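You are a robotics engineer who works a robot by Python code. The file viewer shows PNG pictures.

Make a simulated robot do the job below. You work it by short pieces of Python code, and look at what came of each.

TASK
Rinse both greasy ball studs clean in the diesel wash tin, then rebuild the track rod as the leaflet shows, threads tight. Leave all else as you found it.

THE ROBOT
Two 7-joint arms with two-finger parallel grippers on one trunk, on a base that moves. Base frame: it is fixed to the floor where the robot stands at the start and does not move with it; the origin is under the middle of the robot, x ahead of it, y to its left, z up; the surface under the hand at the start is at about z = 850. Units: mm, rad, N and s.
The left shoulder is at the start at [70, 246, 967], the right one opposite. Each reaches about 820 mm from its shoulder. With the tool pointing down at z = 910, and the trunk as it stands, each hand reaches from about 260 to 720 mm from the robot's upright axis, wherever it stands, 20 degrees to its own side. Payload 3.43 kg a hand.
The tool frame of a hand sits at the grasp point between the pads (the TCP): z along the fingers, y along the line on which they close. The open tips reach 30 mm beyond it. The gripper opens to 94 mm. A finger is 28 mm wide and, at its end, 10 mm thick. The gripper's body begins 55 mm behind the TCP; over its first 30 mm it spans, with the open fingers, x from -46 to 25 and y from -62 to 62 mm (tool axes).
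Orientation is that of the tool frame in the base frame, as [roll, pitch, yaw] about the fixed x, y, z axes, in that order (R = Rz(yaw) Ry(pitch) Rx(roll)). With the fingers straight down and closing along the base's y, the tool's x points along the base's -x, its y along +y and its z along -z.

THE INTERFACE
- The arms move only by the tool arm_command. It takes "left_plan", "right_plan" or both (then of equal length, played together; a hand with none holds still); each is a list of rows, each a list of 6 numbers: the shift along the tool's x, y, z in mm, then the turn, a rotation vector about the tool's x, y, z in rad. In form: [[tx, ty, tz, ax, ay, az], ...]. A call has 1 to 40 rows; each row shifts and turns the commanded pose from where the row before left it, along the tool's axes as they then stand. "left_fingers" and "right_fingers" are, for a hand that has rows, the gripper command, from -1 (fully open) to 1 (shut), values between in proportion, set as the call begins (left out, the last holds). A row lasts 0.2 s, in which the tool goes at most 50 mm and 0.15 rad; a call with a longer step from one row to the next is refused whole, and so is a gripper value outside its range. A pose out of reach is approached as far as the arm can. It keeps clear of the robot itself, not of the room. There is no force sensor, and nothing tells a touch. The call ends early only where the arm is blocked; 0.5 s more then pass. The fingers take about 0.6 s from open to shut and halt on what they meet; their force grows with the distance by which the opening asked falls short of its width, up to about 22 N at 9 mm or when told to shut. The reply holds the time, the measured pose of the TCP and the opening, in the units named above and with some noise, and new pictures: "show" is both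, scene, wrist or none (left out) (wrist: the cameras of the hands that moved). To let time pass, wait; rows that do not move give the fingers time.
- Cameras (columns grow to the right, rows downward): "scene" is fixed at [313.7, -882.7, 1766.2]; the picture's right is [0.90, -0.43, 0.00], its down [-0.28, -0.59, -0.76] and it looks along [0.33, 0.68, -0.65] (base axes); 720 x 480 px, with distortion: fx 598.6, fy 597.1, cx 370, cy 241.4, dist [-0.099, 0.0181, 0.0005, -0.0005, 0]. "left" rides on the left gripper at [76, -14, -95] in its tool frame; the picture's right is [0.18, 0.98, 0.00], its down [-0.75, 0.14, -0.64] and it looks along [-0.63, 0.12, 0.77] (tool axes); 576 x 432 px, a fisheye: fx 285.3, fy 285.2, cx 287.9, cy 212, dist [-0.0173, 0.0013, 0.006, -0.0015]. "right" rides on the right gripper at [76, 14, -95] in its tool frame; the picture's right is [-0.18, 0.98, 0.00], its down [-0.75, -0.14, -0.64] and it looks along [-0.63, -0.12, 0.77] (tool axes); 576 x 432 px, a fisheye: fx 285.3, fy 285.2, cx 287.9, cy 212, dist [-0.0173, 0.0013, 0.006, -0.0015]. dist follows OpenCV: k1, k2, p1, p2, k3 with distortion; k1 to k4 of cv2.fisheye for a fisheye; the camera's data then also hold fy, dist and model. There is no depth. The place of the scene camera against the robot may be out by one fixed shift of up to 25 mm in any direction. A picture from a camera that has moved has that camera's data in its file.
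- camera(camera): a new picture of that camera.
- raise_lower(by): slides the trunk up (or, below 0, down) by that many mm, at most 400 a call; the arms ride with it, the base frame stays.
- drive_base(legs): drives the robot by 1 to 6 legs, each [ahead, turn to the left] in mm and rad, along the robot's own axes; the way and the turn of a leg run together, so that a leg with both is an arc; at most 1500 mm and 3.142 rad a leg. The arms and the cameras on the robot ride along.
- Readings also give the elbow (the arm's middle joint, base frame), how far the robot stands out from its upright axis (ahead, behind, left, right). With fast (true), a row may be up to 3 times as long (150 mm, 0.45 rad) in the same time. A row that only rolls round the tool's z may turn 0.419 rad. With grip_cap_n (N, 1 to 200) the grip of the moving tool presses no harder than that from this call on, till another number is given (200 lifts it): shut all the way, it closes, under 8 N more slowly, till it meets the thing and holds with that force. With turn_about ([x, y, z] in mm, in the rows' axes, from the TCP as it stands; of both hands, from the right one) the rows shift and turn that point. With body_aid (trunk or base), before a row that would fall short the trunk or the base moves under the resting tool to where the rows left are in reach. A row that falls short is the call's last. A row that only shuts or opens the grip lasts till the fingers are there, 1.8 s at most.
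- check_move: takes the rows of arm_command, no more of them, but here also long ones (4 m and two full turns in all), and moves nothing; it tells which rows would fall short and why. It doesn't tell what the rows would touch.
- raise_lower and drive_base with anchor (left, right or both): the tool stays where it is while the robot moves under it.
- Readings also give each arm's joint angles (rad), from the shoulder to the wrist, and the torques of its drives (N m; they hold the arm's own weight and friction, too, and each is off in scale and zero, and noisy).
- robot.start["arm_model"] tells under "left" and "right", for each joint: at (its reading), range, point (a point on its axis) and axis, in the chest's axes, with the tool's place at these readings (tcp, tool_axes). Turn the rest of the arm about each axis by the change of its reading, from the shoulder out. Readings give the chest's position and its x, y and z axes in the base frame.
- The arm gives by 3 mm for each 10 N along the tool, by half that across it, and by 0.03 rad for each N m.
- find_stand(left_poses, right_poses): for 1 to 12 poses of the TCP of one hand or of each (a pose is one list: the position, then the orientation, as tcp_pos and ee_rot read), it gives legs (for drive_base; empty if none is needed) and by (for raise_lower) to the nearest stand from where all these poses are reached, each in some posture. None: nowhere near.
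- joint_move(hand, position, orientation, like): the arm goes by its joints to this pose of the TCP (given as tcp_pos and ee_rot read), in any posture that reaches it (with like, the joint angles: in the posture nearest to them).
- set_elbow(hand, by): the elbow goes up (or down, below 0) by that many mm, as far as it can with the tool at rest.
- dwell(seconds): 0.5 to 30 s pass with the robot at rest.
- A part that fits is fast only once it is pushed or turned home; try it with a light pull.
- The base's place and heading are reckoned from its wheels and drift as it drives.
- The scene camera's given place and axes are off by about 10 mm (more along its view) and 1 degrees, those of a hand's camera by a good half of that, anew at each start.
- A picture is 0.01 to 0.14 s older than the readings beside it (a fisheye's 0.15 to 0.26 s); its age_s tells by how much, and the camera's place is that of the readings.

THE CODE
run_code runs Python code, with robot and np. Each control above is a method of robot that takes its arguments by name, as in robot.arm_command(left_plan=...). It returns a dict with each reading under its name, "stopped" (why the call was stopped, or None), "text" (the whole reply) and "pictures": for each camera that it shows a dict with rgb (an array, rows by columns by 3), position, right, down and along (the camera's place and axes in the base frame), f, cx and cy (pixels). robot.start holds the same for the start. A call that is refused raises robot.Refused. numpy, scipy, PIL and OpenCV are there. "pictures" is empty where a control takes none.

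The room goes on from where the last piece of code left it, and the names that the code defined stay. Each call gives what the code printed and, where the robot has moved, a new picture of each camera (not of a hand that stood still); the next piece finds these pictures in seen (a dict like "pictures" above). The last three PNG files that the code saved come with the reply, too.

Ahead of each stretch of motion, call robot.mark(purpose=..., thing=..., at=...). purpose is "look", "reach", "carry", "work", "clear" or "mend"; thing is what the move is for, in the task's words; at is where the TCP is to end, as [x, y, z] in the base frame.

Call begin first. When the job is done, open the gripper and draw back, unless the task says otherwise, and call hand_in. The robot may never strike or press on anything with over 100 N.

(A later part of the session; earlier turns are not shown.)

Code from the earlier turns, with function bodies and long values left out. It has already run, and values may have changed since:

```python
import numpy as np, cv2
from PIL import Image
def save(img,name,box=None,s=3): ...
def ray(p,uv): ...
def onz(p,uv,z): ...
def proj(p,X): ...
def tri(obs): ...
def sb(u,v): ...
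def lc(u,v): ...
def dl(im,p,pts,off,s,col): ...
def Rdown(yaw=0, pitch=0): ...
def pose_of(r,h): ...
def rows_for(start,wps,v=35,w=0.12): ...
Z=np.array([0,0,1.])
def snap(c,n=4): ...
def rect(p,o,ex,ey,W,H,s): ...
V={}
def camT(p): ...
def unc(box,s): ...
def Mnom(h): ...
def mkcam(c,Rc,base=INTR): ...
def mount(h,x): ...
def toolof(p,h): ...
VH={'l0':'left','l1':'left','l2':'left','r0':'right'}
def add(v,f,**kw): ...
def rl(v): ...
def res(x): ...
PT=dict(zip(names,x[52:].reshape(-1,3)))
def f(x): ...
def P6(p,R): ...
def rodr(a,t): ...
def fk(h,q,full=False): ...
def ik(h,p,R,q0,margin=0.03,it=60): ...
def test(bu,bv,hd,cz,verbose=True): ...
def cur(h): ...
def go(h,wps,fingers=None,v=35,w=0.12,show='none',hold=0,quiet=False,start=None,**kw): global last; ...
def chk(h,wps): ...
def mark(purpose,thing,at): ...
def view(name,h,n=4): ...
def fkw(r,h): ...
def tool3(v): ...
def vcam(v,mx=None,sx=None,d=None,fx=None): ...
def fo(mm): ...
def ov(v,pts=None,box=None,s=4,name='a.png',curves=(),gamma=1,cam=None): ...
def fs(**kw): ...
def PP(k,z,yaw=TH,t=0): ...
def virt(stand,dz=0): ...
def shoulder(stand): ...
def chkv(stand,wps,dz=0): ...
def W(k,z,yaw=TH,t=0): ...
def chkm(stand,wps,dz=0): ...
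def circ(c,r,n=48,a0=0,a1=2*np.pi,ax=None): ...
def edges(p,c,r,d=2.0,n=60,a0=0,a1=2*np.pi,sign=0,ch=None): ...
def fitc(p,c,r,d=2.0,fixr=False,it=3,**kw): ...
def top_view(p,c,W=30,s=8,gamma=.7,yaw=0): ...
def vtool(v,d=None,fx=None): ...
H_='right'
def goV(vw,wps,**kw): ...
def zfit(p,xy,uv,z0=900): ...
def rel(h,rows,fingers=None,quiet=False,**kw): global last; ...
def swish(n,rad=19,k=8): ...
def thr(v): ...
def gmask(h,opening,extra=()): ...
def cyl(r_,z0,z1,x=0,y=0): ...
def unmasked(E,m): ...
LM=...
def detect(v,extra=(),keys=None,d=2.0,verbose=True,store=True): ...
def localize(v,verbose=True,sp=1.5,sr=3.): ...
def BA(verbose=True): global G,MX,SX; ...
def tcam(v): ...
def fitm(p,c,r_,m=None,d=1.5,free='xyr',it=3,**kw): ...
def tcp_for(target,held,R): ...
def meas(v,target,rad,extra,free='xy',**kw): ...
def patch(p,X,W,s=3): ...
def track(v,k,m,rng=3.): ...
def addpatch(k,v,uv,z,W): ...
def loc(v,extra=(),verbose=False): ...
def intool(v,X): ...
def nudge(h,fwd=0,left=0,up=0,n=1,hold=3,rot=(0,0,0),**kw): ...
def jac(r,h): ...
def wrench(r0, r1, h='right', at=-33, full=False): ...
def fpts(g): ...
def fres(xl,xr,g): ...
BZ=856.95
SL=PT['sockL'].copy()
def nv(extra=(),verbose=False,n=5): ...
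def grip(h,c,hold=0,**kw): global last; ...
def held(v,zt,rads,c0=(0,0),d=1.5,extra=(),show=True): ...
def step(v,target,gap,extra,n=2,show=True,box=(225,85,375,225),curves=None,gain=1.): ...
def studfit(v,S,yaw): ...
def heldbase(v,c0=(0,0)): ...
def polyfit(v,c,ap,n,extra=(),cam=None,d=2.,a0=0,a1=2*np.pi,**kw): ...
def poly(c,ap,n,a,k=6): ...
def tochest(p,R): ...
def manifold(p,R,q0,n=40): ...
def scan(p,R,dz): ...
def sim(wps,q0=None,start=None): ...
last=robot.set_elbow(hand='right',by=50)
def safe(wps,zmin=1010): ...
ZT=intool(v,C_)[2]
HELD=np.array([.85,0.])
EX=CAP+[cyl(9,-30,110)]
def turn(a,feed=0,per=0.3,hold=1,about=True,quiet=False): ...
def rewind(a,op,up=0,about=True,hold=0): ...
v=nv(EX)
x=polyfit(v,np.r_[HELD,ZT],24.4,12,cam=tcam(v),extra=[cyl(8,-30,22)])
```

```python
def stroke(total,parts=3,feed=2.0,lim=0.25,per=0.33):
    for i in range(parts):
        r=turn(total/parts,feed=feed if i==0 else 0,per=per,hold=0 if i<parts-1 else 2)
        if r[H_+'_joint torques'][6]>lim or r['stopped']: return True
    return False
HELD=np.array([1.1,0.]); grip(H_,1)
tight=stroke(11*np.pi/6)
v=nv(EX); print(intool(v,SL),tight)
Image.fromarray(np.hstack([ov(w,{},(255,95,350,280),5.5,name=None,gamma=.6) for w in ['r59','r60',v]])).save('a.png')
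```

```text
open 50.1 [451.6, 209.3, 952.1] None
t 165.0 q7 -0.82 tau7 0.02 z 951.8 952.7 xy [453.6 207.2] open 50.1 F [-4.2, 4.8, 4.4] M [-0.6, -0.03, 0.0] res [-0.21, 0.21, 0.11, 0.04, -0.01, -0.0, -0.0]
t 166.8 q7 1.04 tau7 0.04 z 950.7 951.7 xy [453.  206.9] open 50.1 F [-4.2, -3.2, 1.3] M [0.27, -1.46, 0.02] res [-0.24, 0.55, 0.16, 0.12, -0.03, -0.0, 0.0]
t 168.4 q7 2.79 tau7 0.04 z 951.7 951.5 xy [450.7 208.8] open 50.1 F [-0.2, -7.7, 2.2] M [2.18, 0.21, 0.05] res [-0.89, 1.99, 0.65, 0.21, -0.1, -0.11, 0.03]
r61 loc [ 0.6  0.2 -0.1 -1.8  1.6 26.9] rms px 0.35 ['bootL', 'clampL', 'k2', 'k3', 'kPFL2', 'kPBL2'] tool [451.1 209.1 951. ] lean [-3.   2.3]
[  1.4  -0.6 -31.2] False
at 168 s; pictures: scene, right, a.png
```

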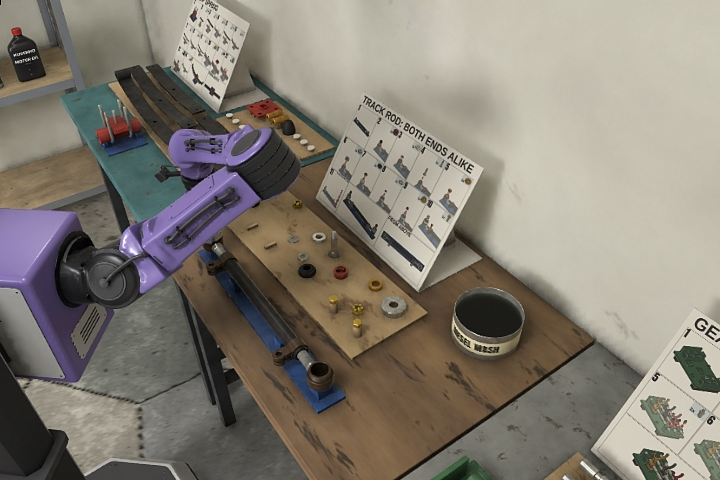

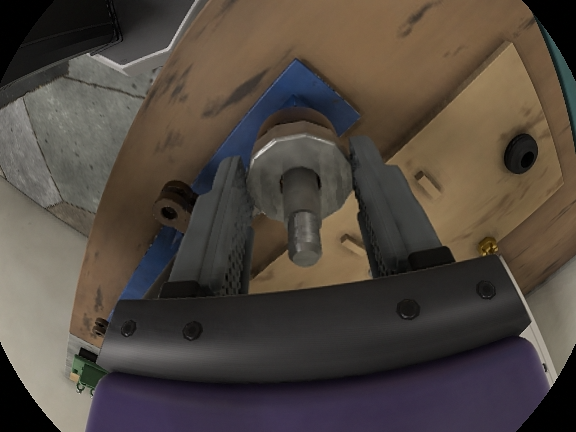

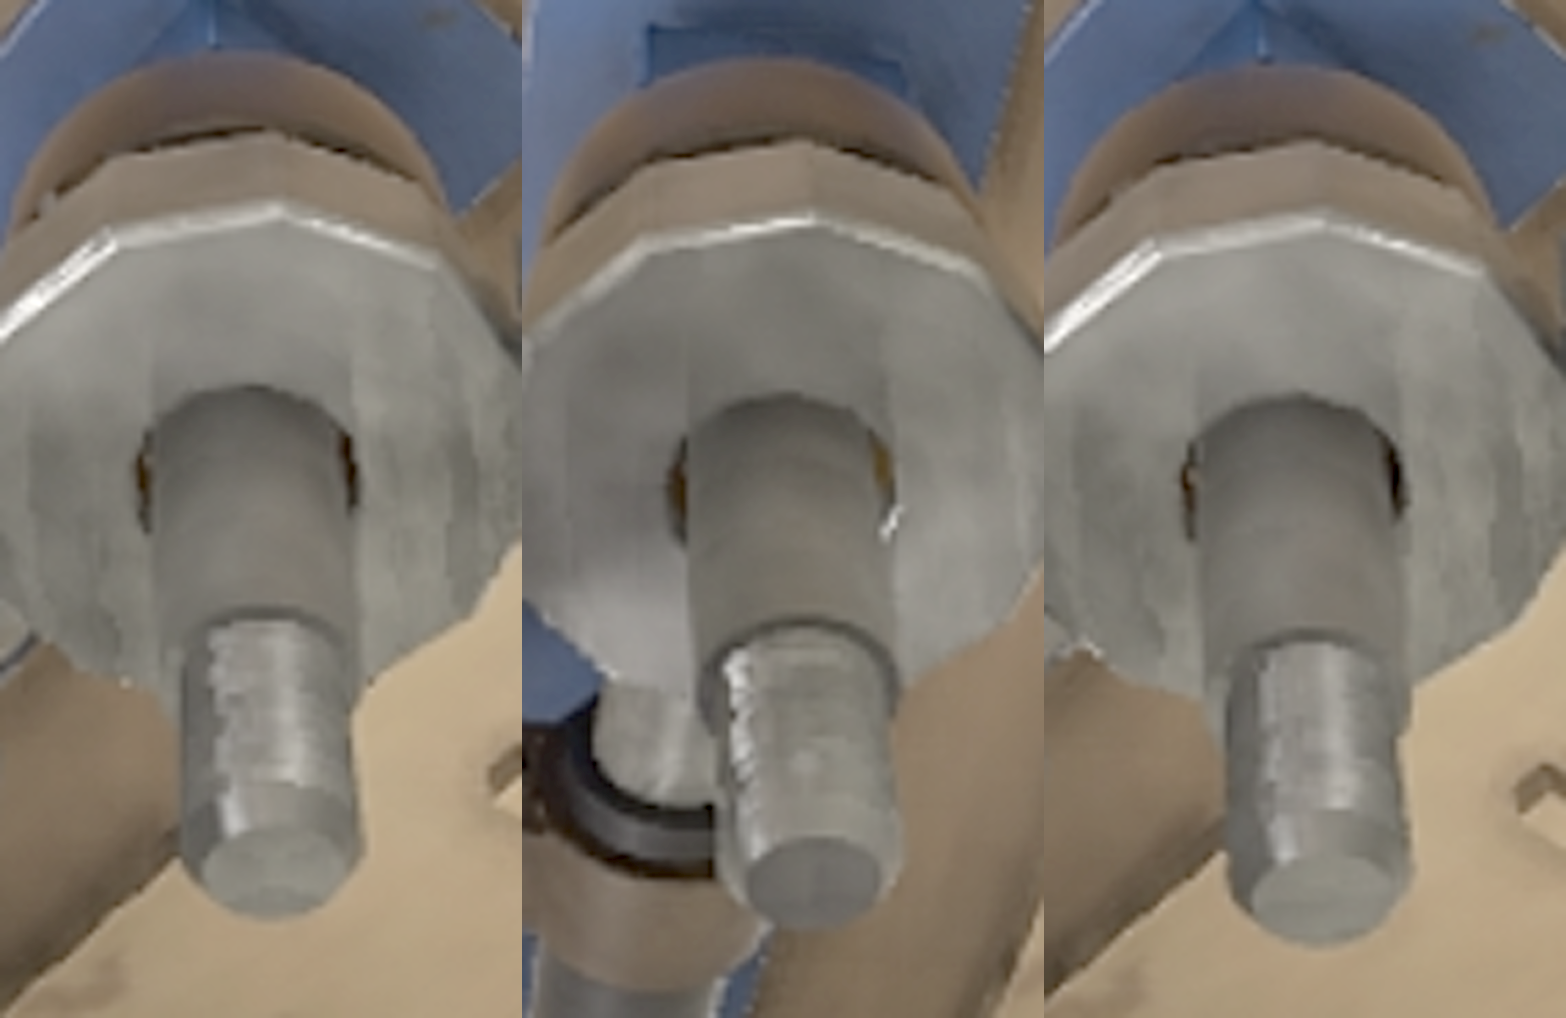

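```python
for k in range(3):
    rewind(11*np.pi/6,60,up=0.6); grip(H_,1)
    tight=stroke(11*np.pi/6,parts=3)
    if tight: break
rel(H_,[[0]*6]*2)
v=nv(EX); print(intool(v,SL),tight)
x=polyfit(v,np.r_[HELD,ZT],24.4,12,cam=tcam(v),extra=[cyl(8,-30,22)])
ov(v,{},(215,85,385,295),6,gamma=.6);
```

```text
rewound q [2.028, 1.244, 1.162, 2.194, -0.866, -1.824, -2.691] elbow [547.6, -113.2, 1159.6] [452.0, 208.0, 950.9] 60.2
open 50.1 [452.4, 208.2, 950.8] None
t 175.4 q7 -0.81 tau7 0.05 z 950.3 950.9 xy [452.5 207.8] open 50.1 F [-1.8, 2.8, 4.0] M [-0.44, -0.21, 0.03] res [-0.03, 0.13, 0.02, 0.02, -0.0, 0.0, -0.0]
t 177.1 q7 1.04 tau7 0.02 z 949.6 950.6 xy [451.5 207.4] open 50.1 F [-5.2, -5.2, 5.0] M [0.59, -1.63, -0.0] res [-0.39, 0.7, 0.24, 0.12, -0.03, -0.01, 0.0]
t 178.8 q7 2.81 tau7 0.04 z 949.1 949.3 xy [451.2 208.5] open 50.1 F [2.1, -5.6, 3.6] M [1.93, 0.18, 0.04] res [-0.59, 1.42, 0.45, 0.18, -0.08, -0.07, 0.02]
rewound q [1.995, 1.248, 1.19, 2.197, -0.878, -1.826, -2.688] elbow [549.6, -112.6, 1157.3] [450.3, 207.9, 950.6] 60.0
open 50.0 [450.7, 208.3, 950.3] None
t 185.8 q7 -0.81 tau7 0.05 z 949.8 949.7 xy [451.9 207.9] open 50.0 F [1.5, 3.1, 3.5] M [-0.75, 0.16, 0.03] res [-0.19, 0.22, 0.11, 0.06, -0.01, 0.0, 0.0]
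t 187.5 q7 1.04 tau7 0.04 z 948.8 951.2 xy [451.6 206.4] open 50.0 F [-3.6, -3.8, 5.0] M [0.29, -1.37, 0.02] res [-0.11, 0.46, 0.09, 0.11, -0.03, 0.0, 0.0]
t 189.2 q7 2.82 tau7 0.03 z 948.6 949.2 xy [451.3 207.6] open 50.0 F [4.9, -7.9, 6.1] M [2.56, 0.68, 0.03] res [-0.62, 1.75, 0.49, 0.24, -0.09, -0.07, 0.02]
rewound q [2.0, 1.246, 1.182, 2.196, -0.88, -1.822, -2.691] elbow [550.0, -113.7, 1156.4] [451.5, 207.9, 948.3] 60.2
open 50.3 [451.7, 207.9, 948.2] None
t 196.1 q7 -0.81 tau7 0.04 z 947.9 948.2 xy [453.2 208.2] open 50.3 F [0.2, 5.5, 4.4] M [-0.86, 0.24, 0.02] res [-0.17, 0.25, 0.1, 0.08, -0.02, 0.0, 0.0]
t 197.9 q7 1.03 tau7 0.28 z 945.5 946.8 xy [451.5 205.6] open 51.9 F [-7.0, -4.2, 0.2] M [0.23, -1.32, 0.26] res [-0.1, 0.44, 0.08, 0.11, -0.03, 0.0, 0.0]
t 198.4 pos [451.5, 205.6, 945.5] rot [-3.141, 0.001, -1.76] open 51.8 q7 1.037 tau [15.26, -2.94, 8.55, -0.55, 0.52, 0.65, 0.31]
r62 loc [ 0.5  0.4  0.1  0.  -0.8  0.1] rms px 0.32 ['washR', 'k2', 'k3', 'k4'] tool [451.5 206.9 946.1] lean [2.7 1.4]
[  1.1  -0.1 -26.3] True
 poly [1.868, -0.607, 25.054, 0.271] e 0.16 90
at 198 s; pictures: scene, right, a.png
```

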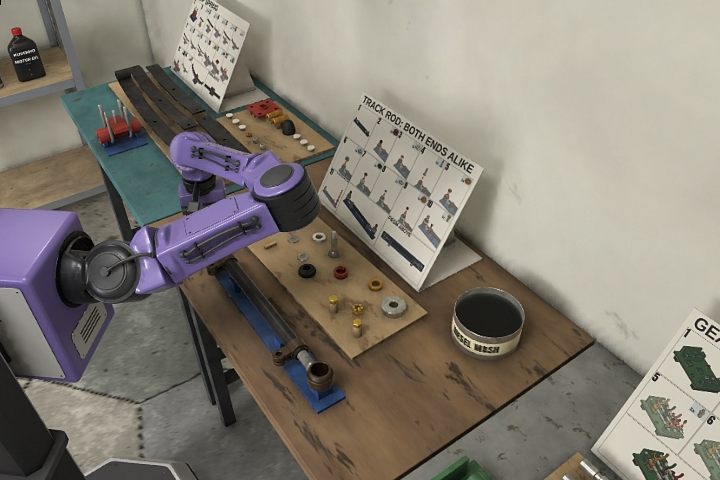

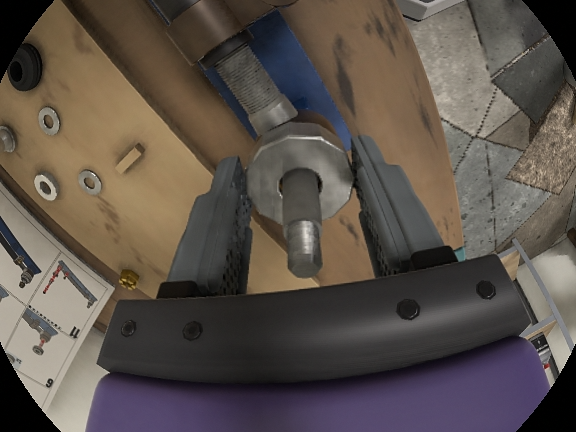

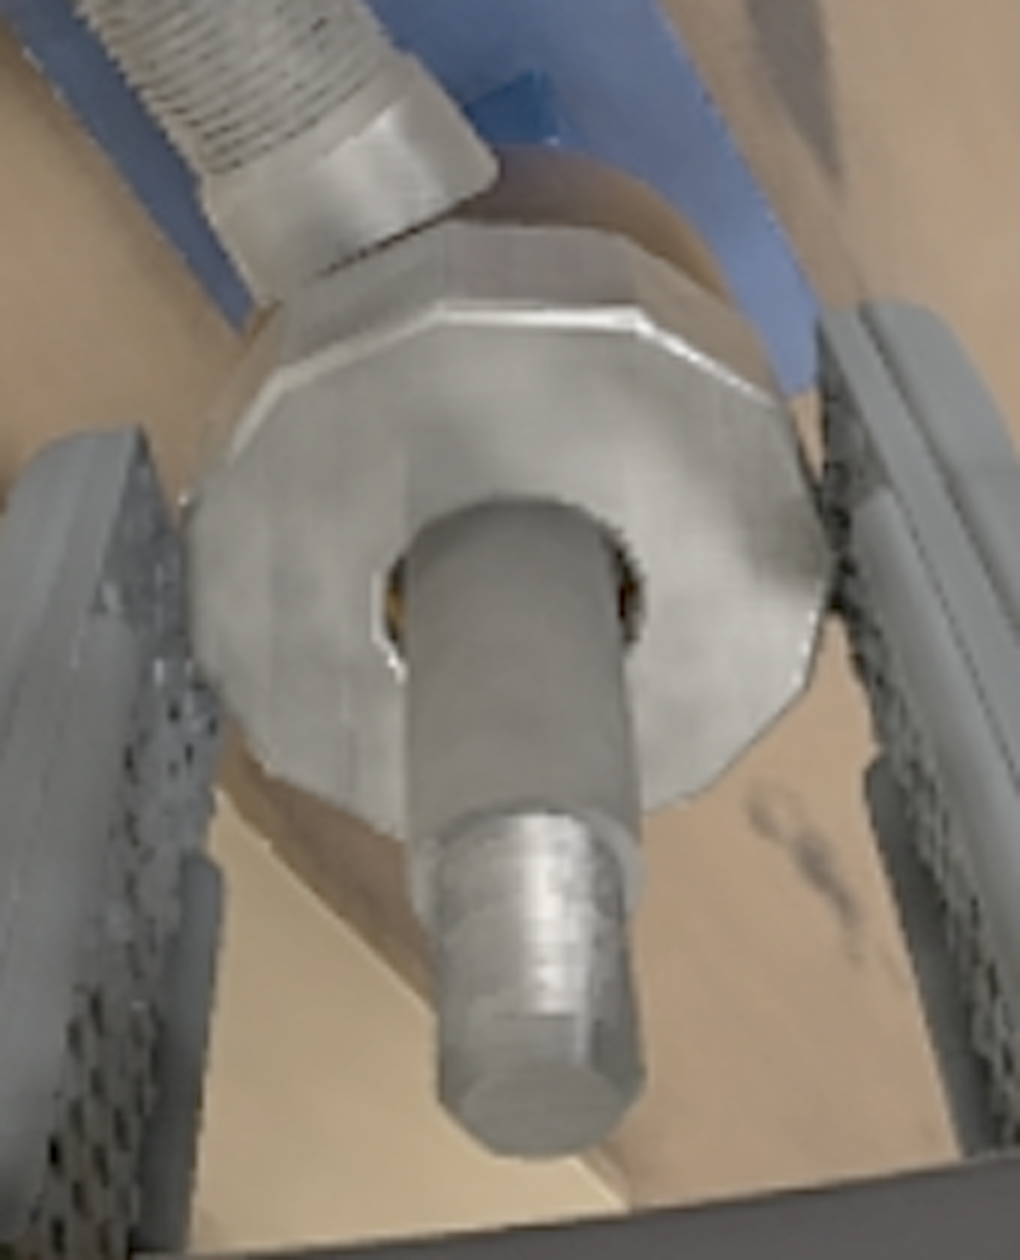

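```python
def yaw_of(R): return np.arctan2(-R[1,0],-R[0,0])
def capangle(v,n=12,ap=24.6,extra=[cyl(8,-30,22)]):
    x=polyfit(v,np.r_[HELD,ZT],ap,n,cam=tcam(v),extra=extra); return (x[3]+yaw_of(vtool(v)[1]))%(2*np.pi/n)
ZT=-20.0
print('cap world angle',capangle(v))
for k in range(4):
    turn(0.15,hold=3); v=nv(EX); print('cap world angle %.3f'%capangle(v))
```

```text
poly [1.426, -0.585, 24.936, 0.263] e 0.17 97
cap world angle 0.07250476590965882
t 199.3 q7 1.19 tau7 0.07 z 945.7 947.0 xy [451.3 205.5] open 50.8 F [-4.2, -3.9, -0.9] M [0.24, -1.21, 0.05] res [-0.3, 0.47, 0.18, 0.11, -0.03, -0.01, 0.0]
r63 loc [ 0.7  0.7  0.1 -0.   1.1 -0.1] rms px 0.11 ['washL', 'washR', 'whiteR', 'bootR', 'k2', 'k3', 'k4'] tool [451.5 206.9 946.3] lean [1.4 0.5]
 poly [1.435, -0.322, 24.941, 0.432] e 0.20 85
cap world angle 0.086
t 200.2 q7 1.31 tau7 0.46 z 945.9 947.2 xy [451.3 205.8] open 50.6 F [-5.6, -2.4, 1.2] M [0.51, -1.47, 0.45] res [-0.43, 0.65, 0.26, 0.13, -0.04, -0.01, 0.0]
r64 loc [-0.1  0.8  0.2 -0.6 -0.9  1.4] rms px 0.13 ['washL', 'washR', 'bootR', 'k2', 'k3', 'k4'] tool [451.3 207.1 946.3] lean [1.6 0.7]
 poly [1.208, -0.336, 24.976, 0.022] e 0.22 94
cap world angle 0.071
t 201.1 q7 1.46 tau7 0.34 z 945.0 946.9 xy [451.5 206.9] open 51.4 F [-10.6, -6.5, 2.9] M [1.36, -2.37, 0.32] res [0.25, 0.7, -0.05, 0.23, -0.05, 0.02, 0.0]
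r65 loc [-0.4  0.2  0.7 -0.7  0.9  0.3] rms px 0.07 ['washL', 'washR', 'whiteR', 'bootR', 'clampL', 'k2', 'k3', 'k4'] tool [450.7 206.5 946.4] lean [-0.3  0.6]
 poly [2.507, -0.182, 25.206, 0.184] e 0.15 91
cap world angle 0.077
t 202.0 q7 1.60 tau7 0.12 z 944.9 946.6 xy [451.2 207.2] open 51.4 F [-5.9, -3.3, 1.5] M [0.8, -1.22, 0.11] res [-0.44, 0.68, 0.27, 0.13, -0.04, -0.02, 0.01]
r66 loc [ 0.4 -0.   1.1 -0.3  4.3  1. ] rms px 0.34 ['washR', 'whiteR', 'bootR', 'clampL', 'kPFL', 'k2', 'k3', 'k4'] tool [450.8 206.7 946.8] lean [-3.6  0.7]
 poly [2.588, -0.144, 25.175, 0.365] e 0.15 92
cap world angle 0.103
at 202 s; pictures: scene, right
```

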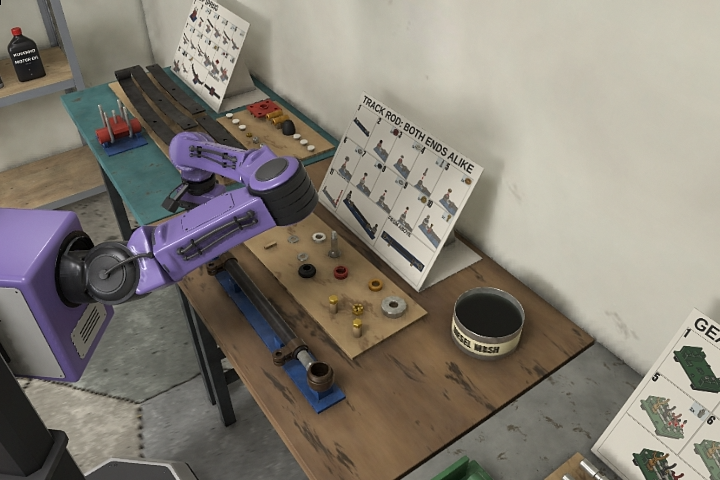

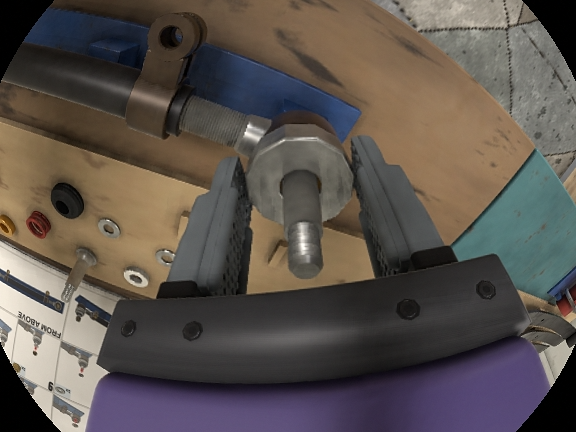

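```python
import inspect
names=['Rdown','fo','mark','cur','go','goV','rel','nudge','grip','chk','safe','sim','chkv','nv','vtool','vcam','tcam','intool','held','heldbase','studfit','fitm','fitc','meas','polyfit','poly','circ','cyl','gmask','tcp_for','step','wrench','turn','stroke','rewind','capangle','addpatch','add','ov','snap','save']
p=snap('scene',6); save(p['rgb'],'s.png',None,2)
pr=snap('right',4); save(pr['rgb'],'h.png',None,2)
print(last['text'])
print(list(V.keys())[-10:], [ (k,np.round(vtool(k)[0]).tolist()) for k in VH])
```

```text
t: 202.0
left_tcp_pos: [-53.2, 502.5, 1202.0]
left_ee_rot: [3.138, 0.007, -2.46]
left_opening: 93.8
left_joint angles: [2.958, 0.983, 0.705, 1.798, -0.037, -2.304, 1.08]
left_joint torques: [8.75, -8.59, 6.2, -4.99, 0.01, 0.08, 0.01]
left_elbow: [-331.0, 342.6, 1285.7]
right_tcp_pos: [451.2, 207.2, 944.9]
right_ee_rot: [3.141, 0.002, -2.358]
right_opening: 51.4
right_joint angles: [2.456, 1.119, 0.67, 2.204, -0.864, -1.569, 1.6]
right_joint torques: [14.61, -2.22, 7.65, -1.74, -0.02, 0.03, 0.12]
right_elbow: [536.4, -109.1, 1212.2]
right joints allow a turn about the tool's z of: [2.967, -4.712]
trunk travel left (down, up): [-696.0, 144.0]
robot x, y, heading: [13.9, -8.7, 1.038]
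stands out: [462.0, 272.0, 556.0, 576.0]
chest position: [15.6, -8.1, 1117.6]
chest axes: [[0.5113, 0.8594, -0.0001], [-0.8594, 0.5113, -0.0001], [0.0, 0.0001, 1.0]]
['r57', 'r58', 'r59', 'r60', 'r61', 'r62', 'r63', 'r64', 'r65', 'r66'] [('l0', [602.0, 24.0, 1020.0]), ('l1', [767.0, 163.0, 1018.0]), ('l2', [788.0, 141.0, 1066.0]), ('r0', [457.0, -387.0, 1038.0]), ('l3', [403.0, 314.0, 1053.0]), ('l4', [484.0, 387.0, 1052.0]), ('r1', [649.0, -297.0, 1037.0]), ('r2', [578.0, 191.0, 1037.0]), ('r3', [565.0, 213.0, 972.0]), ('r4', [565.0, 213.0, 935.0]), ('r5', [565.0, 213.0, 937.0]), ('r6', [843.0, -251.0, 1021.0]), ('r7', [836.0, -250.0, 937.0]), ('r8', [835.0, -248.0, 937.0]), ('r9', [836.0, -250.0, 936.0]), ('r10', [842.0, -250.0, 1017.0]), ('r11', [565.0, 209.0, 953.0]), ('r12', [692.0, 223.0, 970.0]), ('r13', [692.0, 223.0, 938.0]), ('r14', [845.0, -254.0, 1016.0]), ('r15', [833.0, -246.0, 938.0]), ('r16', [844.0, -250.0, 1018.0]), ('r17', [700.0, 89.0, 950.0]), ('r18', [656.0, 345.0, 917.0]), ('r19', [659.0, 347.0, 893.0]), ('r20', [455.0, 208.0, 994.0]), ('r21', [452.0, 212.0, 962.0]), ('r22', [452.0, 212.0, 960.0]), ('r23', [452.0, 209.0, 956.0]), ('r24', [453.0, 209.0, 952.0]), ('r25', [453.0, 209.0, 952.0]), ('r26', [453.0, 209.0, 951.0]), ('r27', [606.0, 293.0, 908.0]), ('r28', [607.0, 294.0, 891.0]), ('r29', [607.0, 294.0, 890.0]), ('r30', [454.0, 210.0, 963.0]), ('r31', [453.0, 207.0, 953.0]), ('r32', [452.0, 209.0, 952.0]), ('r33', [452.0, 208.0, 951.0]), ('r34', [564.0, 213.0, 963.0]), ('r35', [563.0, 213.0, 937.0]), ('r36', [451.0, 208.0, 1010.0]), ('r37', [452.0, 208.0, 1001.0]), ('r38', [452.0, 207.0, 992.0]), ('r39', [452.0, 208.0, 989.0]), ('r40', [451.0, 208.0, 989.0]), ('r41', [452.0, 209.0, 991.0]), ('r42', [452.0, 208.0, 988.0]), ('r43', [556.0, 282.0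, 912.0]), ('r44', [555.0, 283.0, 895.0]), ('r45', [453.0, 207.0, 1022.0]), ('r46', [452.0, 210.0, 1000.0]), ('r47', [452.0, 208.0, 960.0]), ('r48', [452.0, 208.0, 953.0]), ('r49', [453.0, 208.0, 953.0]), ('r50', [539.0, 99.0, 1001.0]), ('r51', [611.0, -21.0, 935.0]), ('r52', [610.0, -23.0, 893.0]), ('r53', [452.0, 207.0, 1020.0]), ('r54', [452.0, 211.0, 992.0]), ('r55', [451.0, 209.0, 961.0]), ('r56', [452.0, 209.0, 953.0]), ('r57', [453.0, 207.0, 954.0]), ('r58', [452.0, 208.0, 954.0]), ('r59', [452.0, 209.0, 953.0]), ('r60', [451.0, 209.0, 951.0]), ('r61', [451.0, 209.0, 951.0]), ('r62', [452.0, 207.0, 946.0]), ('r63', [452.0, 207.0, 946.0]), ('r64', [451.0, 207.0, 946.0]), ('r65', [451.0, 206.0, 946.0]), ('r66', [451.0, 207.0, 947.0])]
at 202 s; pictures: s.png, h.png
```

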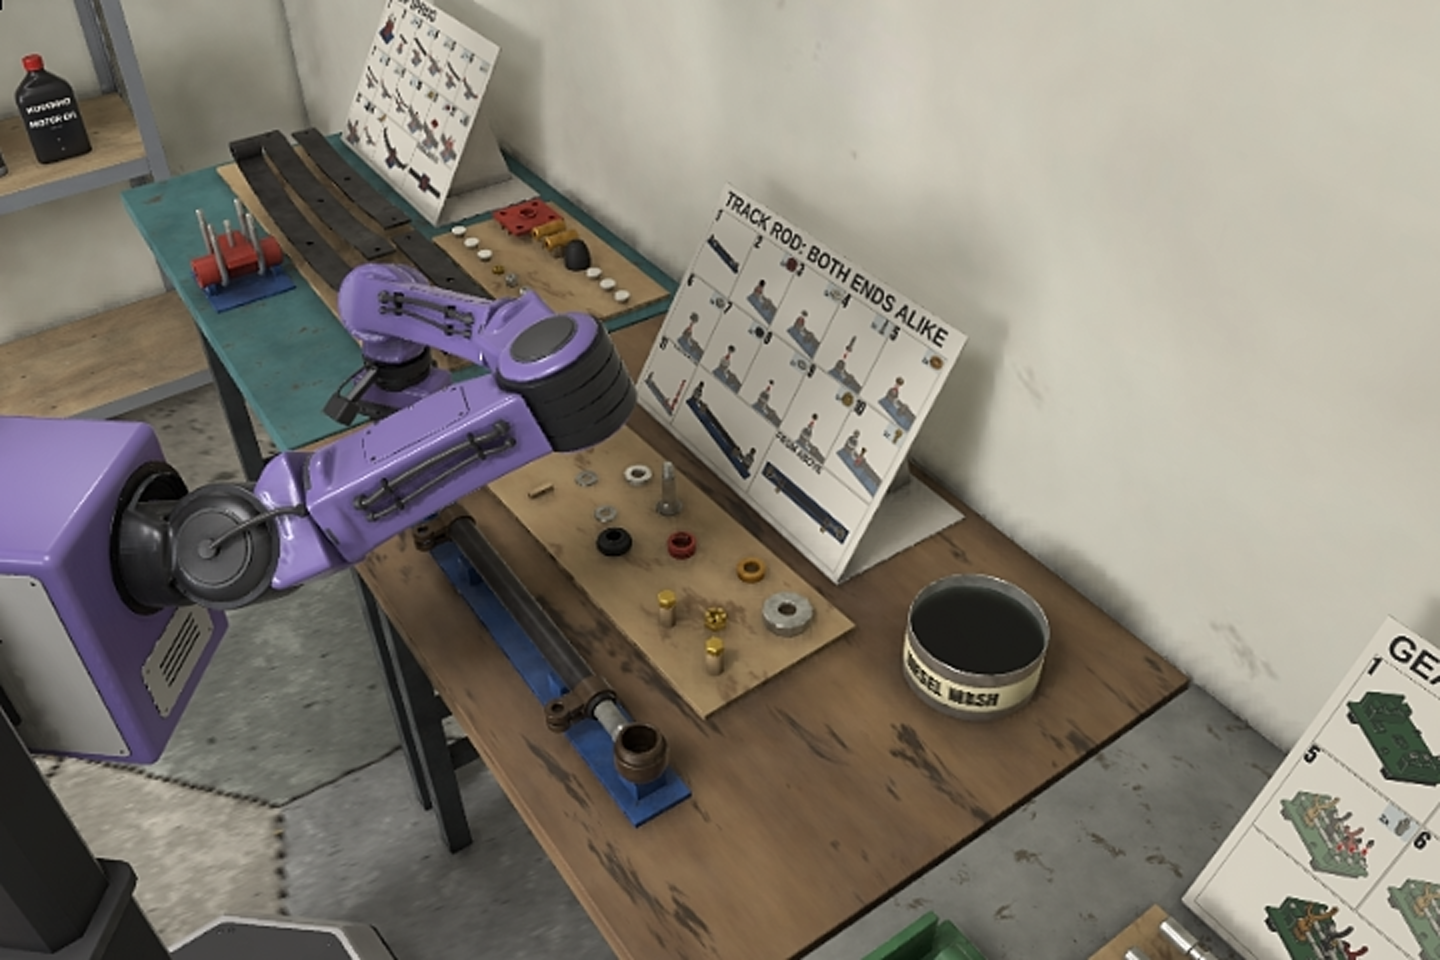

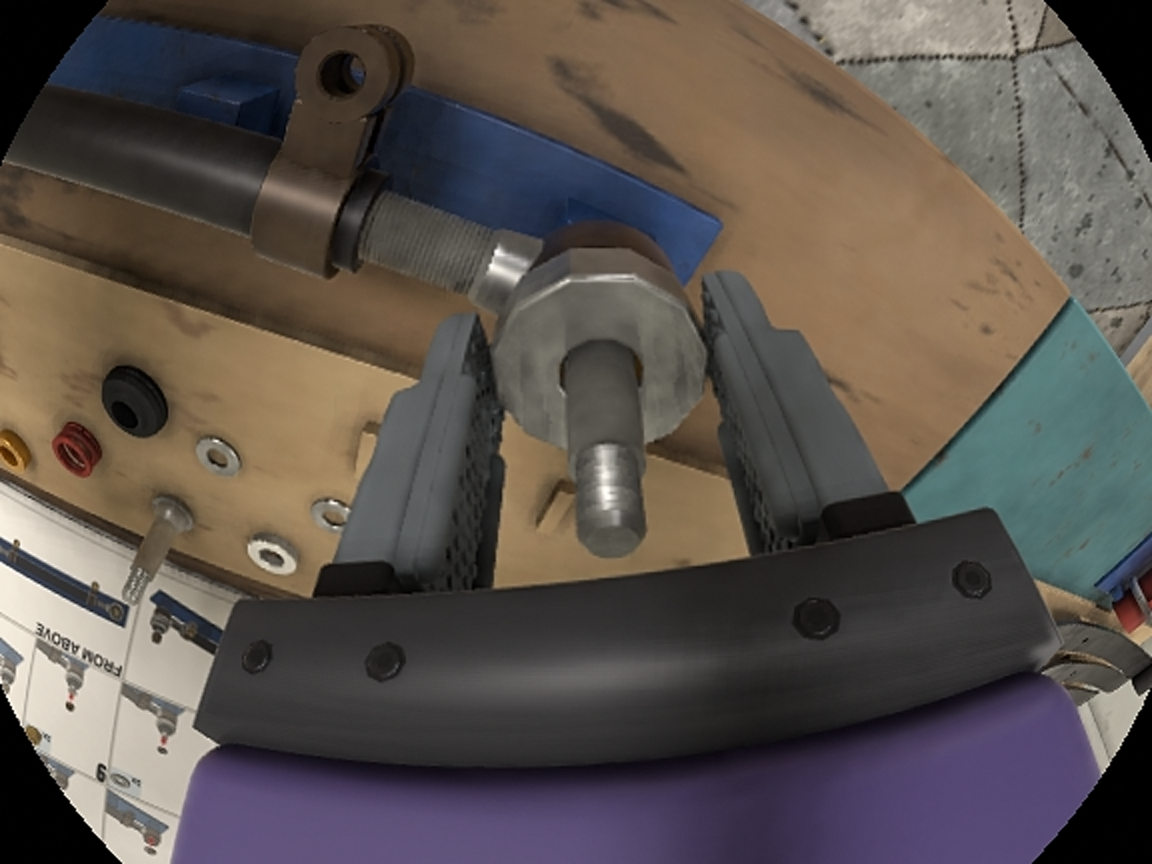

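```python
def crop(v,X,W=40,s=6,gamma=.6):
    p=vcam(v); u_,w_=proj(p,X).ravel().astype(int)
    b=(max(u_-W,0),max(w_-W,0),max(u_-W,0)+2*W,max(w_-W,0)+2*W)
    im=ov(v,{},b,s,None,gamma=gamma); o=np.zeros((2*W*s,2*W*s,3),np.uint8); o[:im.shape[0],:im.shape[1]]=im; return o
Image.fromarray(np.vstack([np.hstack([crop(v_,PT['bootL']-[0,0,6],45,5,.45) for v_ in ['r18','r19','r27']]),np.hstack([crop(v_,PT['bootL']-[0,0,6],45,5,.45) for v_ in ['r28','r43','r44']])])).save('a.png')
Image.fromarray(np.vstack([np.hstack([crop(v_,PT['nutL']-[0,0,6],36,6,.8) for v_ in ['r18','r19','r12']]),np.hstack([crop(v_,PT['boltL']-[0,0,10],36,6,.8) for v_ in ['r51','r52','r50']])])).save('b.png')
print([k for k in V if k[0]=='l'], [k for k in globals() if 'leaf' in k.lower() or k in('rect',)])
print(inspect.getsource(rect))
```

```text
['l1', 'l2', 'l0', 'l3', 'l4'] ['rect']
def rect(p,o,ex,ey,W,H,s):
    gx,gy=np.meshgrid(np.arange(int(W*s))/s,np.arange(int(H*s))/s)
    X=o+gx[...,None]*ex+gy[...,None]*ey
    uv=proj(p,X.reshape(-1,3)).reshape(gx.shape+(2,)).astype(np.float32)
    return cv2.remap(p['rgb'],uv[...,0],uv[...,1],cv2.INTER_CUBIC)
at 202 s; pictures: a.png, b.png
```

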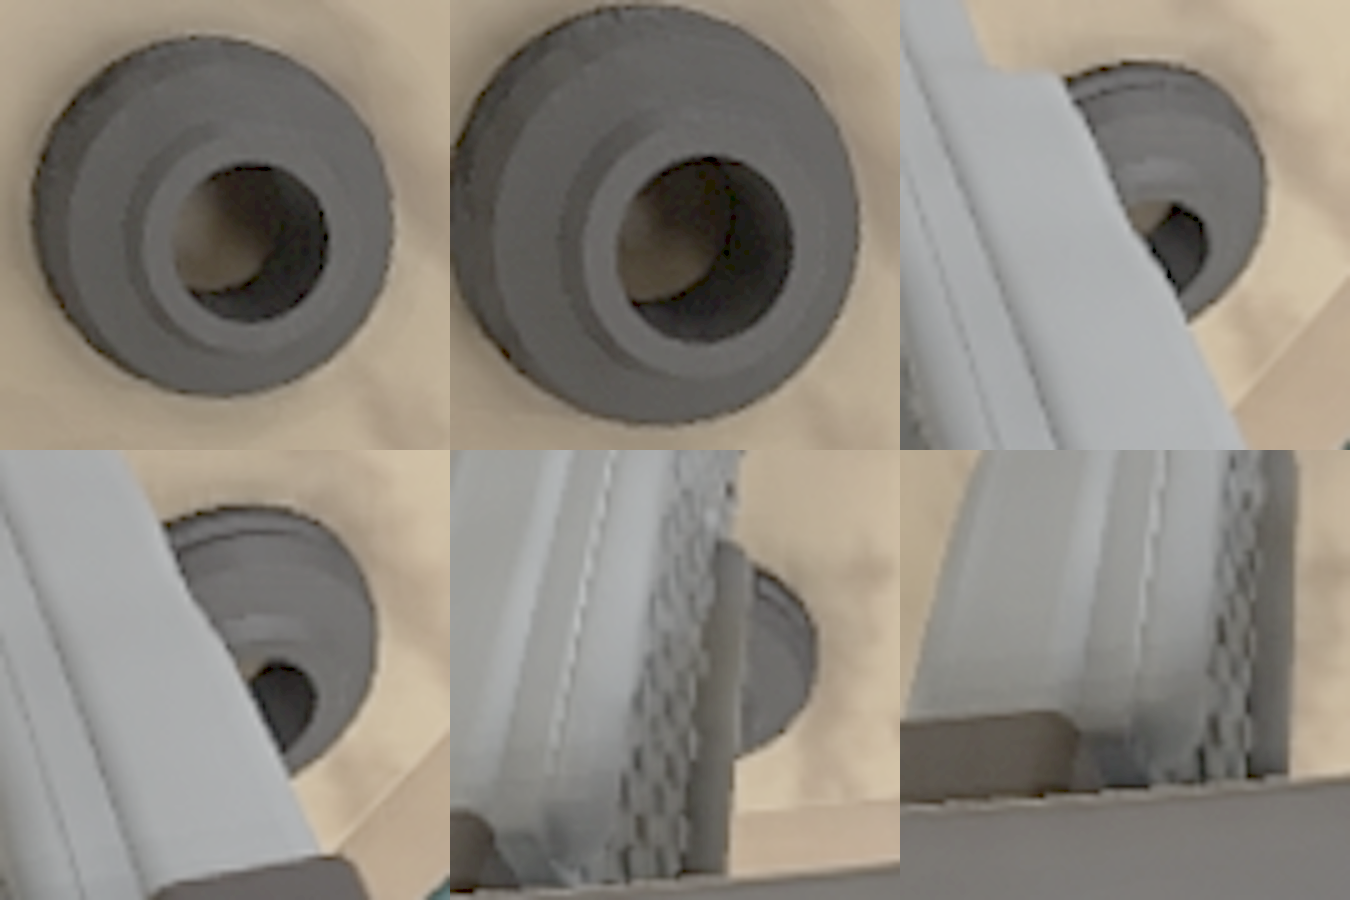

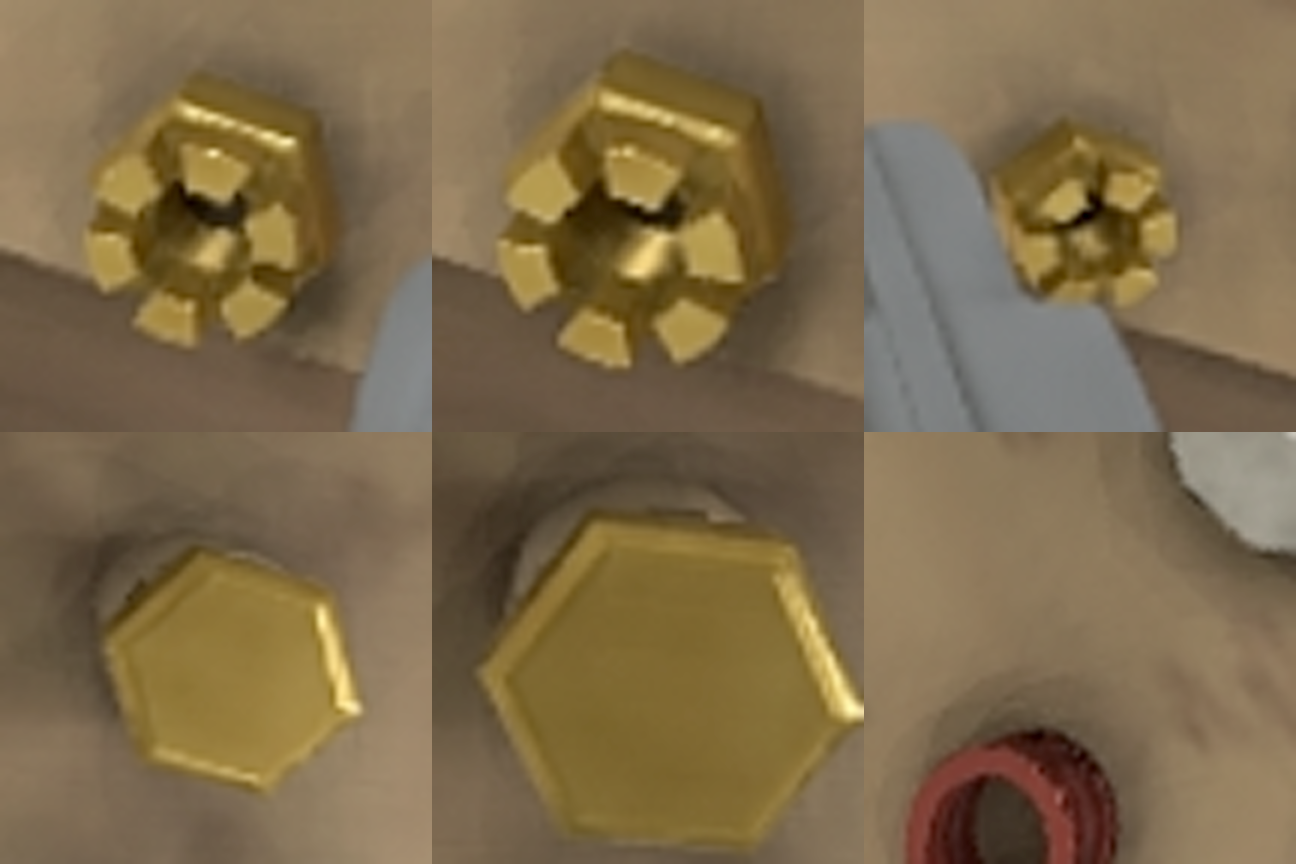

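```python
B=PT['bootL'].copy(); Rg=Rdown(0.8)
wps=[([451.5,207.5,962],Rg,16),([485,244,966],Rg),([B[0]-8,B[1]-9,925],Rg),([B[0],B[1],912],Rg,15)]
safe(wps)
mark('clear','left cap',[451.5,207.5,962])
rel(H_,[[0]*6],fingers=fo(60))
go(H_,wps[:1],quiet=True)
mark('reach','left boot',[B[0],B[1],891])
go(H_,wps[1:],fingers=fo(56),hold=3,start=(np.array(wps[0][0]),Rg))
v=nv(verbose=False)
x,q,E=meas(v,B,8.5,())
ov(v,{},(200,60,400,240),6,gamma=.6,curves=[circ(x[:3],8.5),circ(np.r_[x[:2],861],19.5)])
```

```text
every row is in reach | elbow min z 1192 [1.96, 0.66, 0.86, 1.24, -0.68, -1.5, 1.07]
t 202.6 pos [450.9, 205.8, 947.7] rot [3.14, 0.003, -2.367] open 60.8 q7 1.609 tau [13.67, -3.27, 7.68, -1.8, -0.05, 0.02, 0.02]
right t 205.8 pos [590.4 362.1 909.3] err [ 1.   2.1 -2.7] roterr [-0.3  2.5 -0.4] open 56.5 q [1.955, 0.654, 0.867, 1.232, -0.674, -1.501, 1.066]
r67 loc [ 0.1 -0.3 -0.1  0.1  0.  -0.3] rms px 0.01 ['washL', 'bootL'] tool [589.2 361.1 910.6] lean [-2.4 -0.6]
world [589.36, 360.0, 872.01, 8.5] e 0.10 58 in tool (fwd,left,up) [-0.59, -0.93, -38.61]
at 206 s; pictures: scene, right, a.png
```

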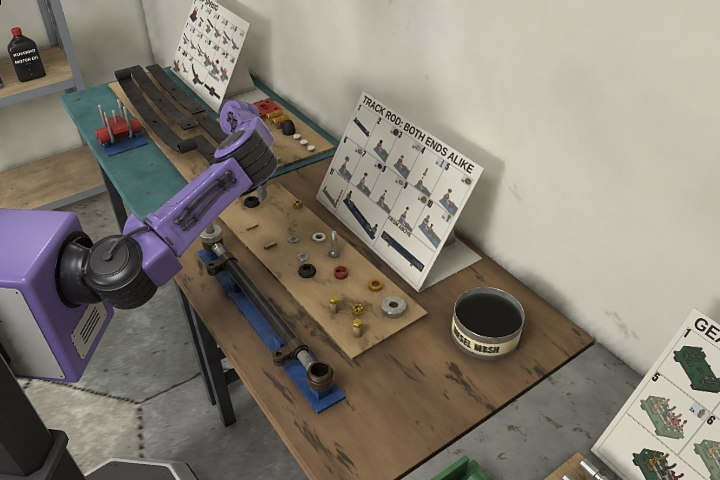

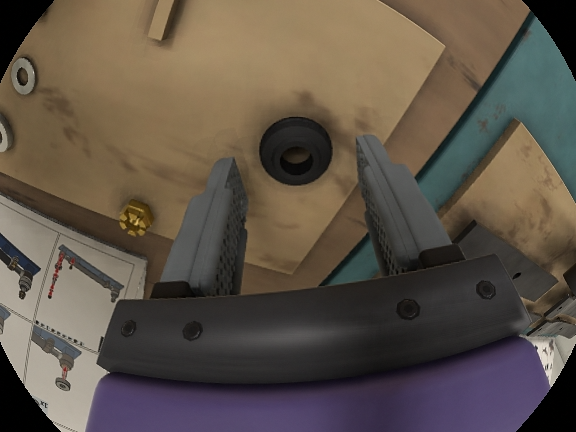

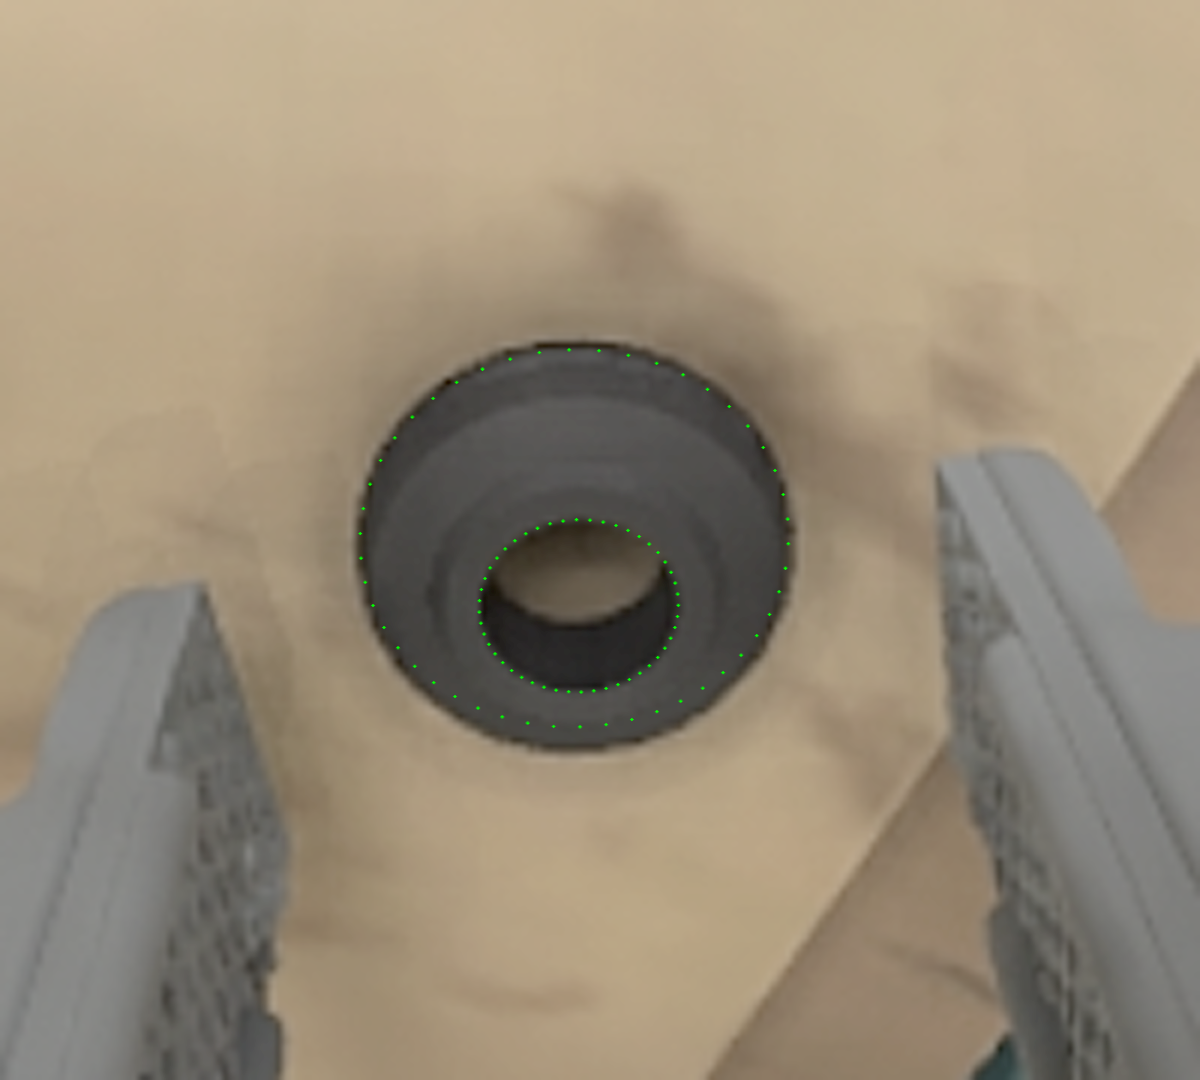

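```python
t,R=vtool(v)
goV(v,[([B[0],B[1],891.0],Rg,10)],fingers=fo(50),hold=1)
grip(H_,1,hold=2)
del LM['bootL']
v=nv([cyl(22,-36,-16)]); t,R=vtool(v); print(t)
ZT=872.0-t[2]; ZB=BZ-t[2]
HELD=held(v,ZT,[8.5]); print(HELD,ZT,ZB)
ov(v,{},(220,70,380,230),7,gamma=.6,curves=[circ(np.r_[HELD,ZT],8.5),circ(np.r_[HELD,ZB+2],19.5)],cam=tcam(v))
```

```text
right t 206.7 pos [590.3 360.6 891.7] err [0.9 0.6 0.7] roterr [-2.6  1.7 -0.4] open 50.8 q [1.925, 0.653, 0.853, 1.23, -0.696, -1.454, 1.047]
open 38.1 [590.3, 360.5, 891.6] None
[589.6 359.4 890.7]
 held [0.44, -0.14, -18.73, 8.57] e 0.10 58
[ 0.4 -0.1] -18.72961967503886 -33.779619675038816
at 208 s; pictures: scene, right, a.png
```

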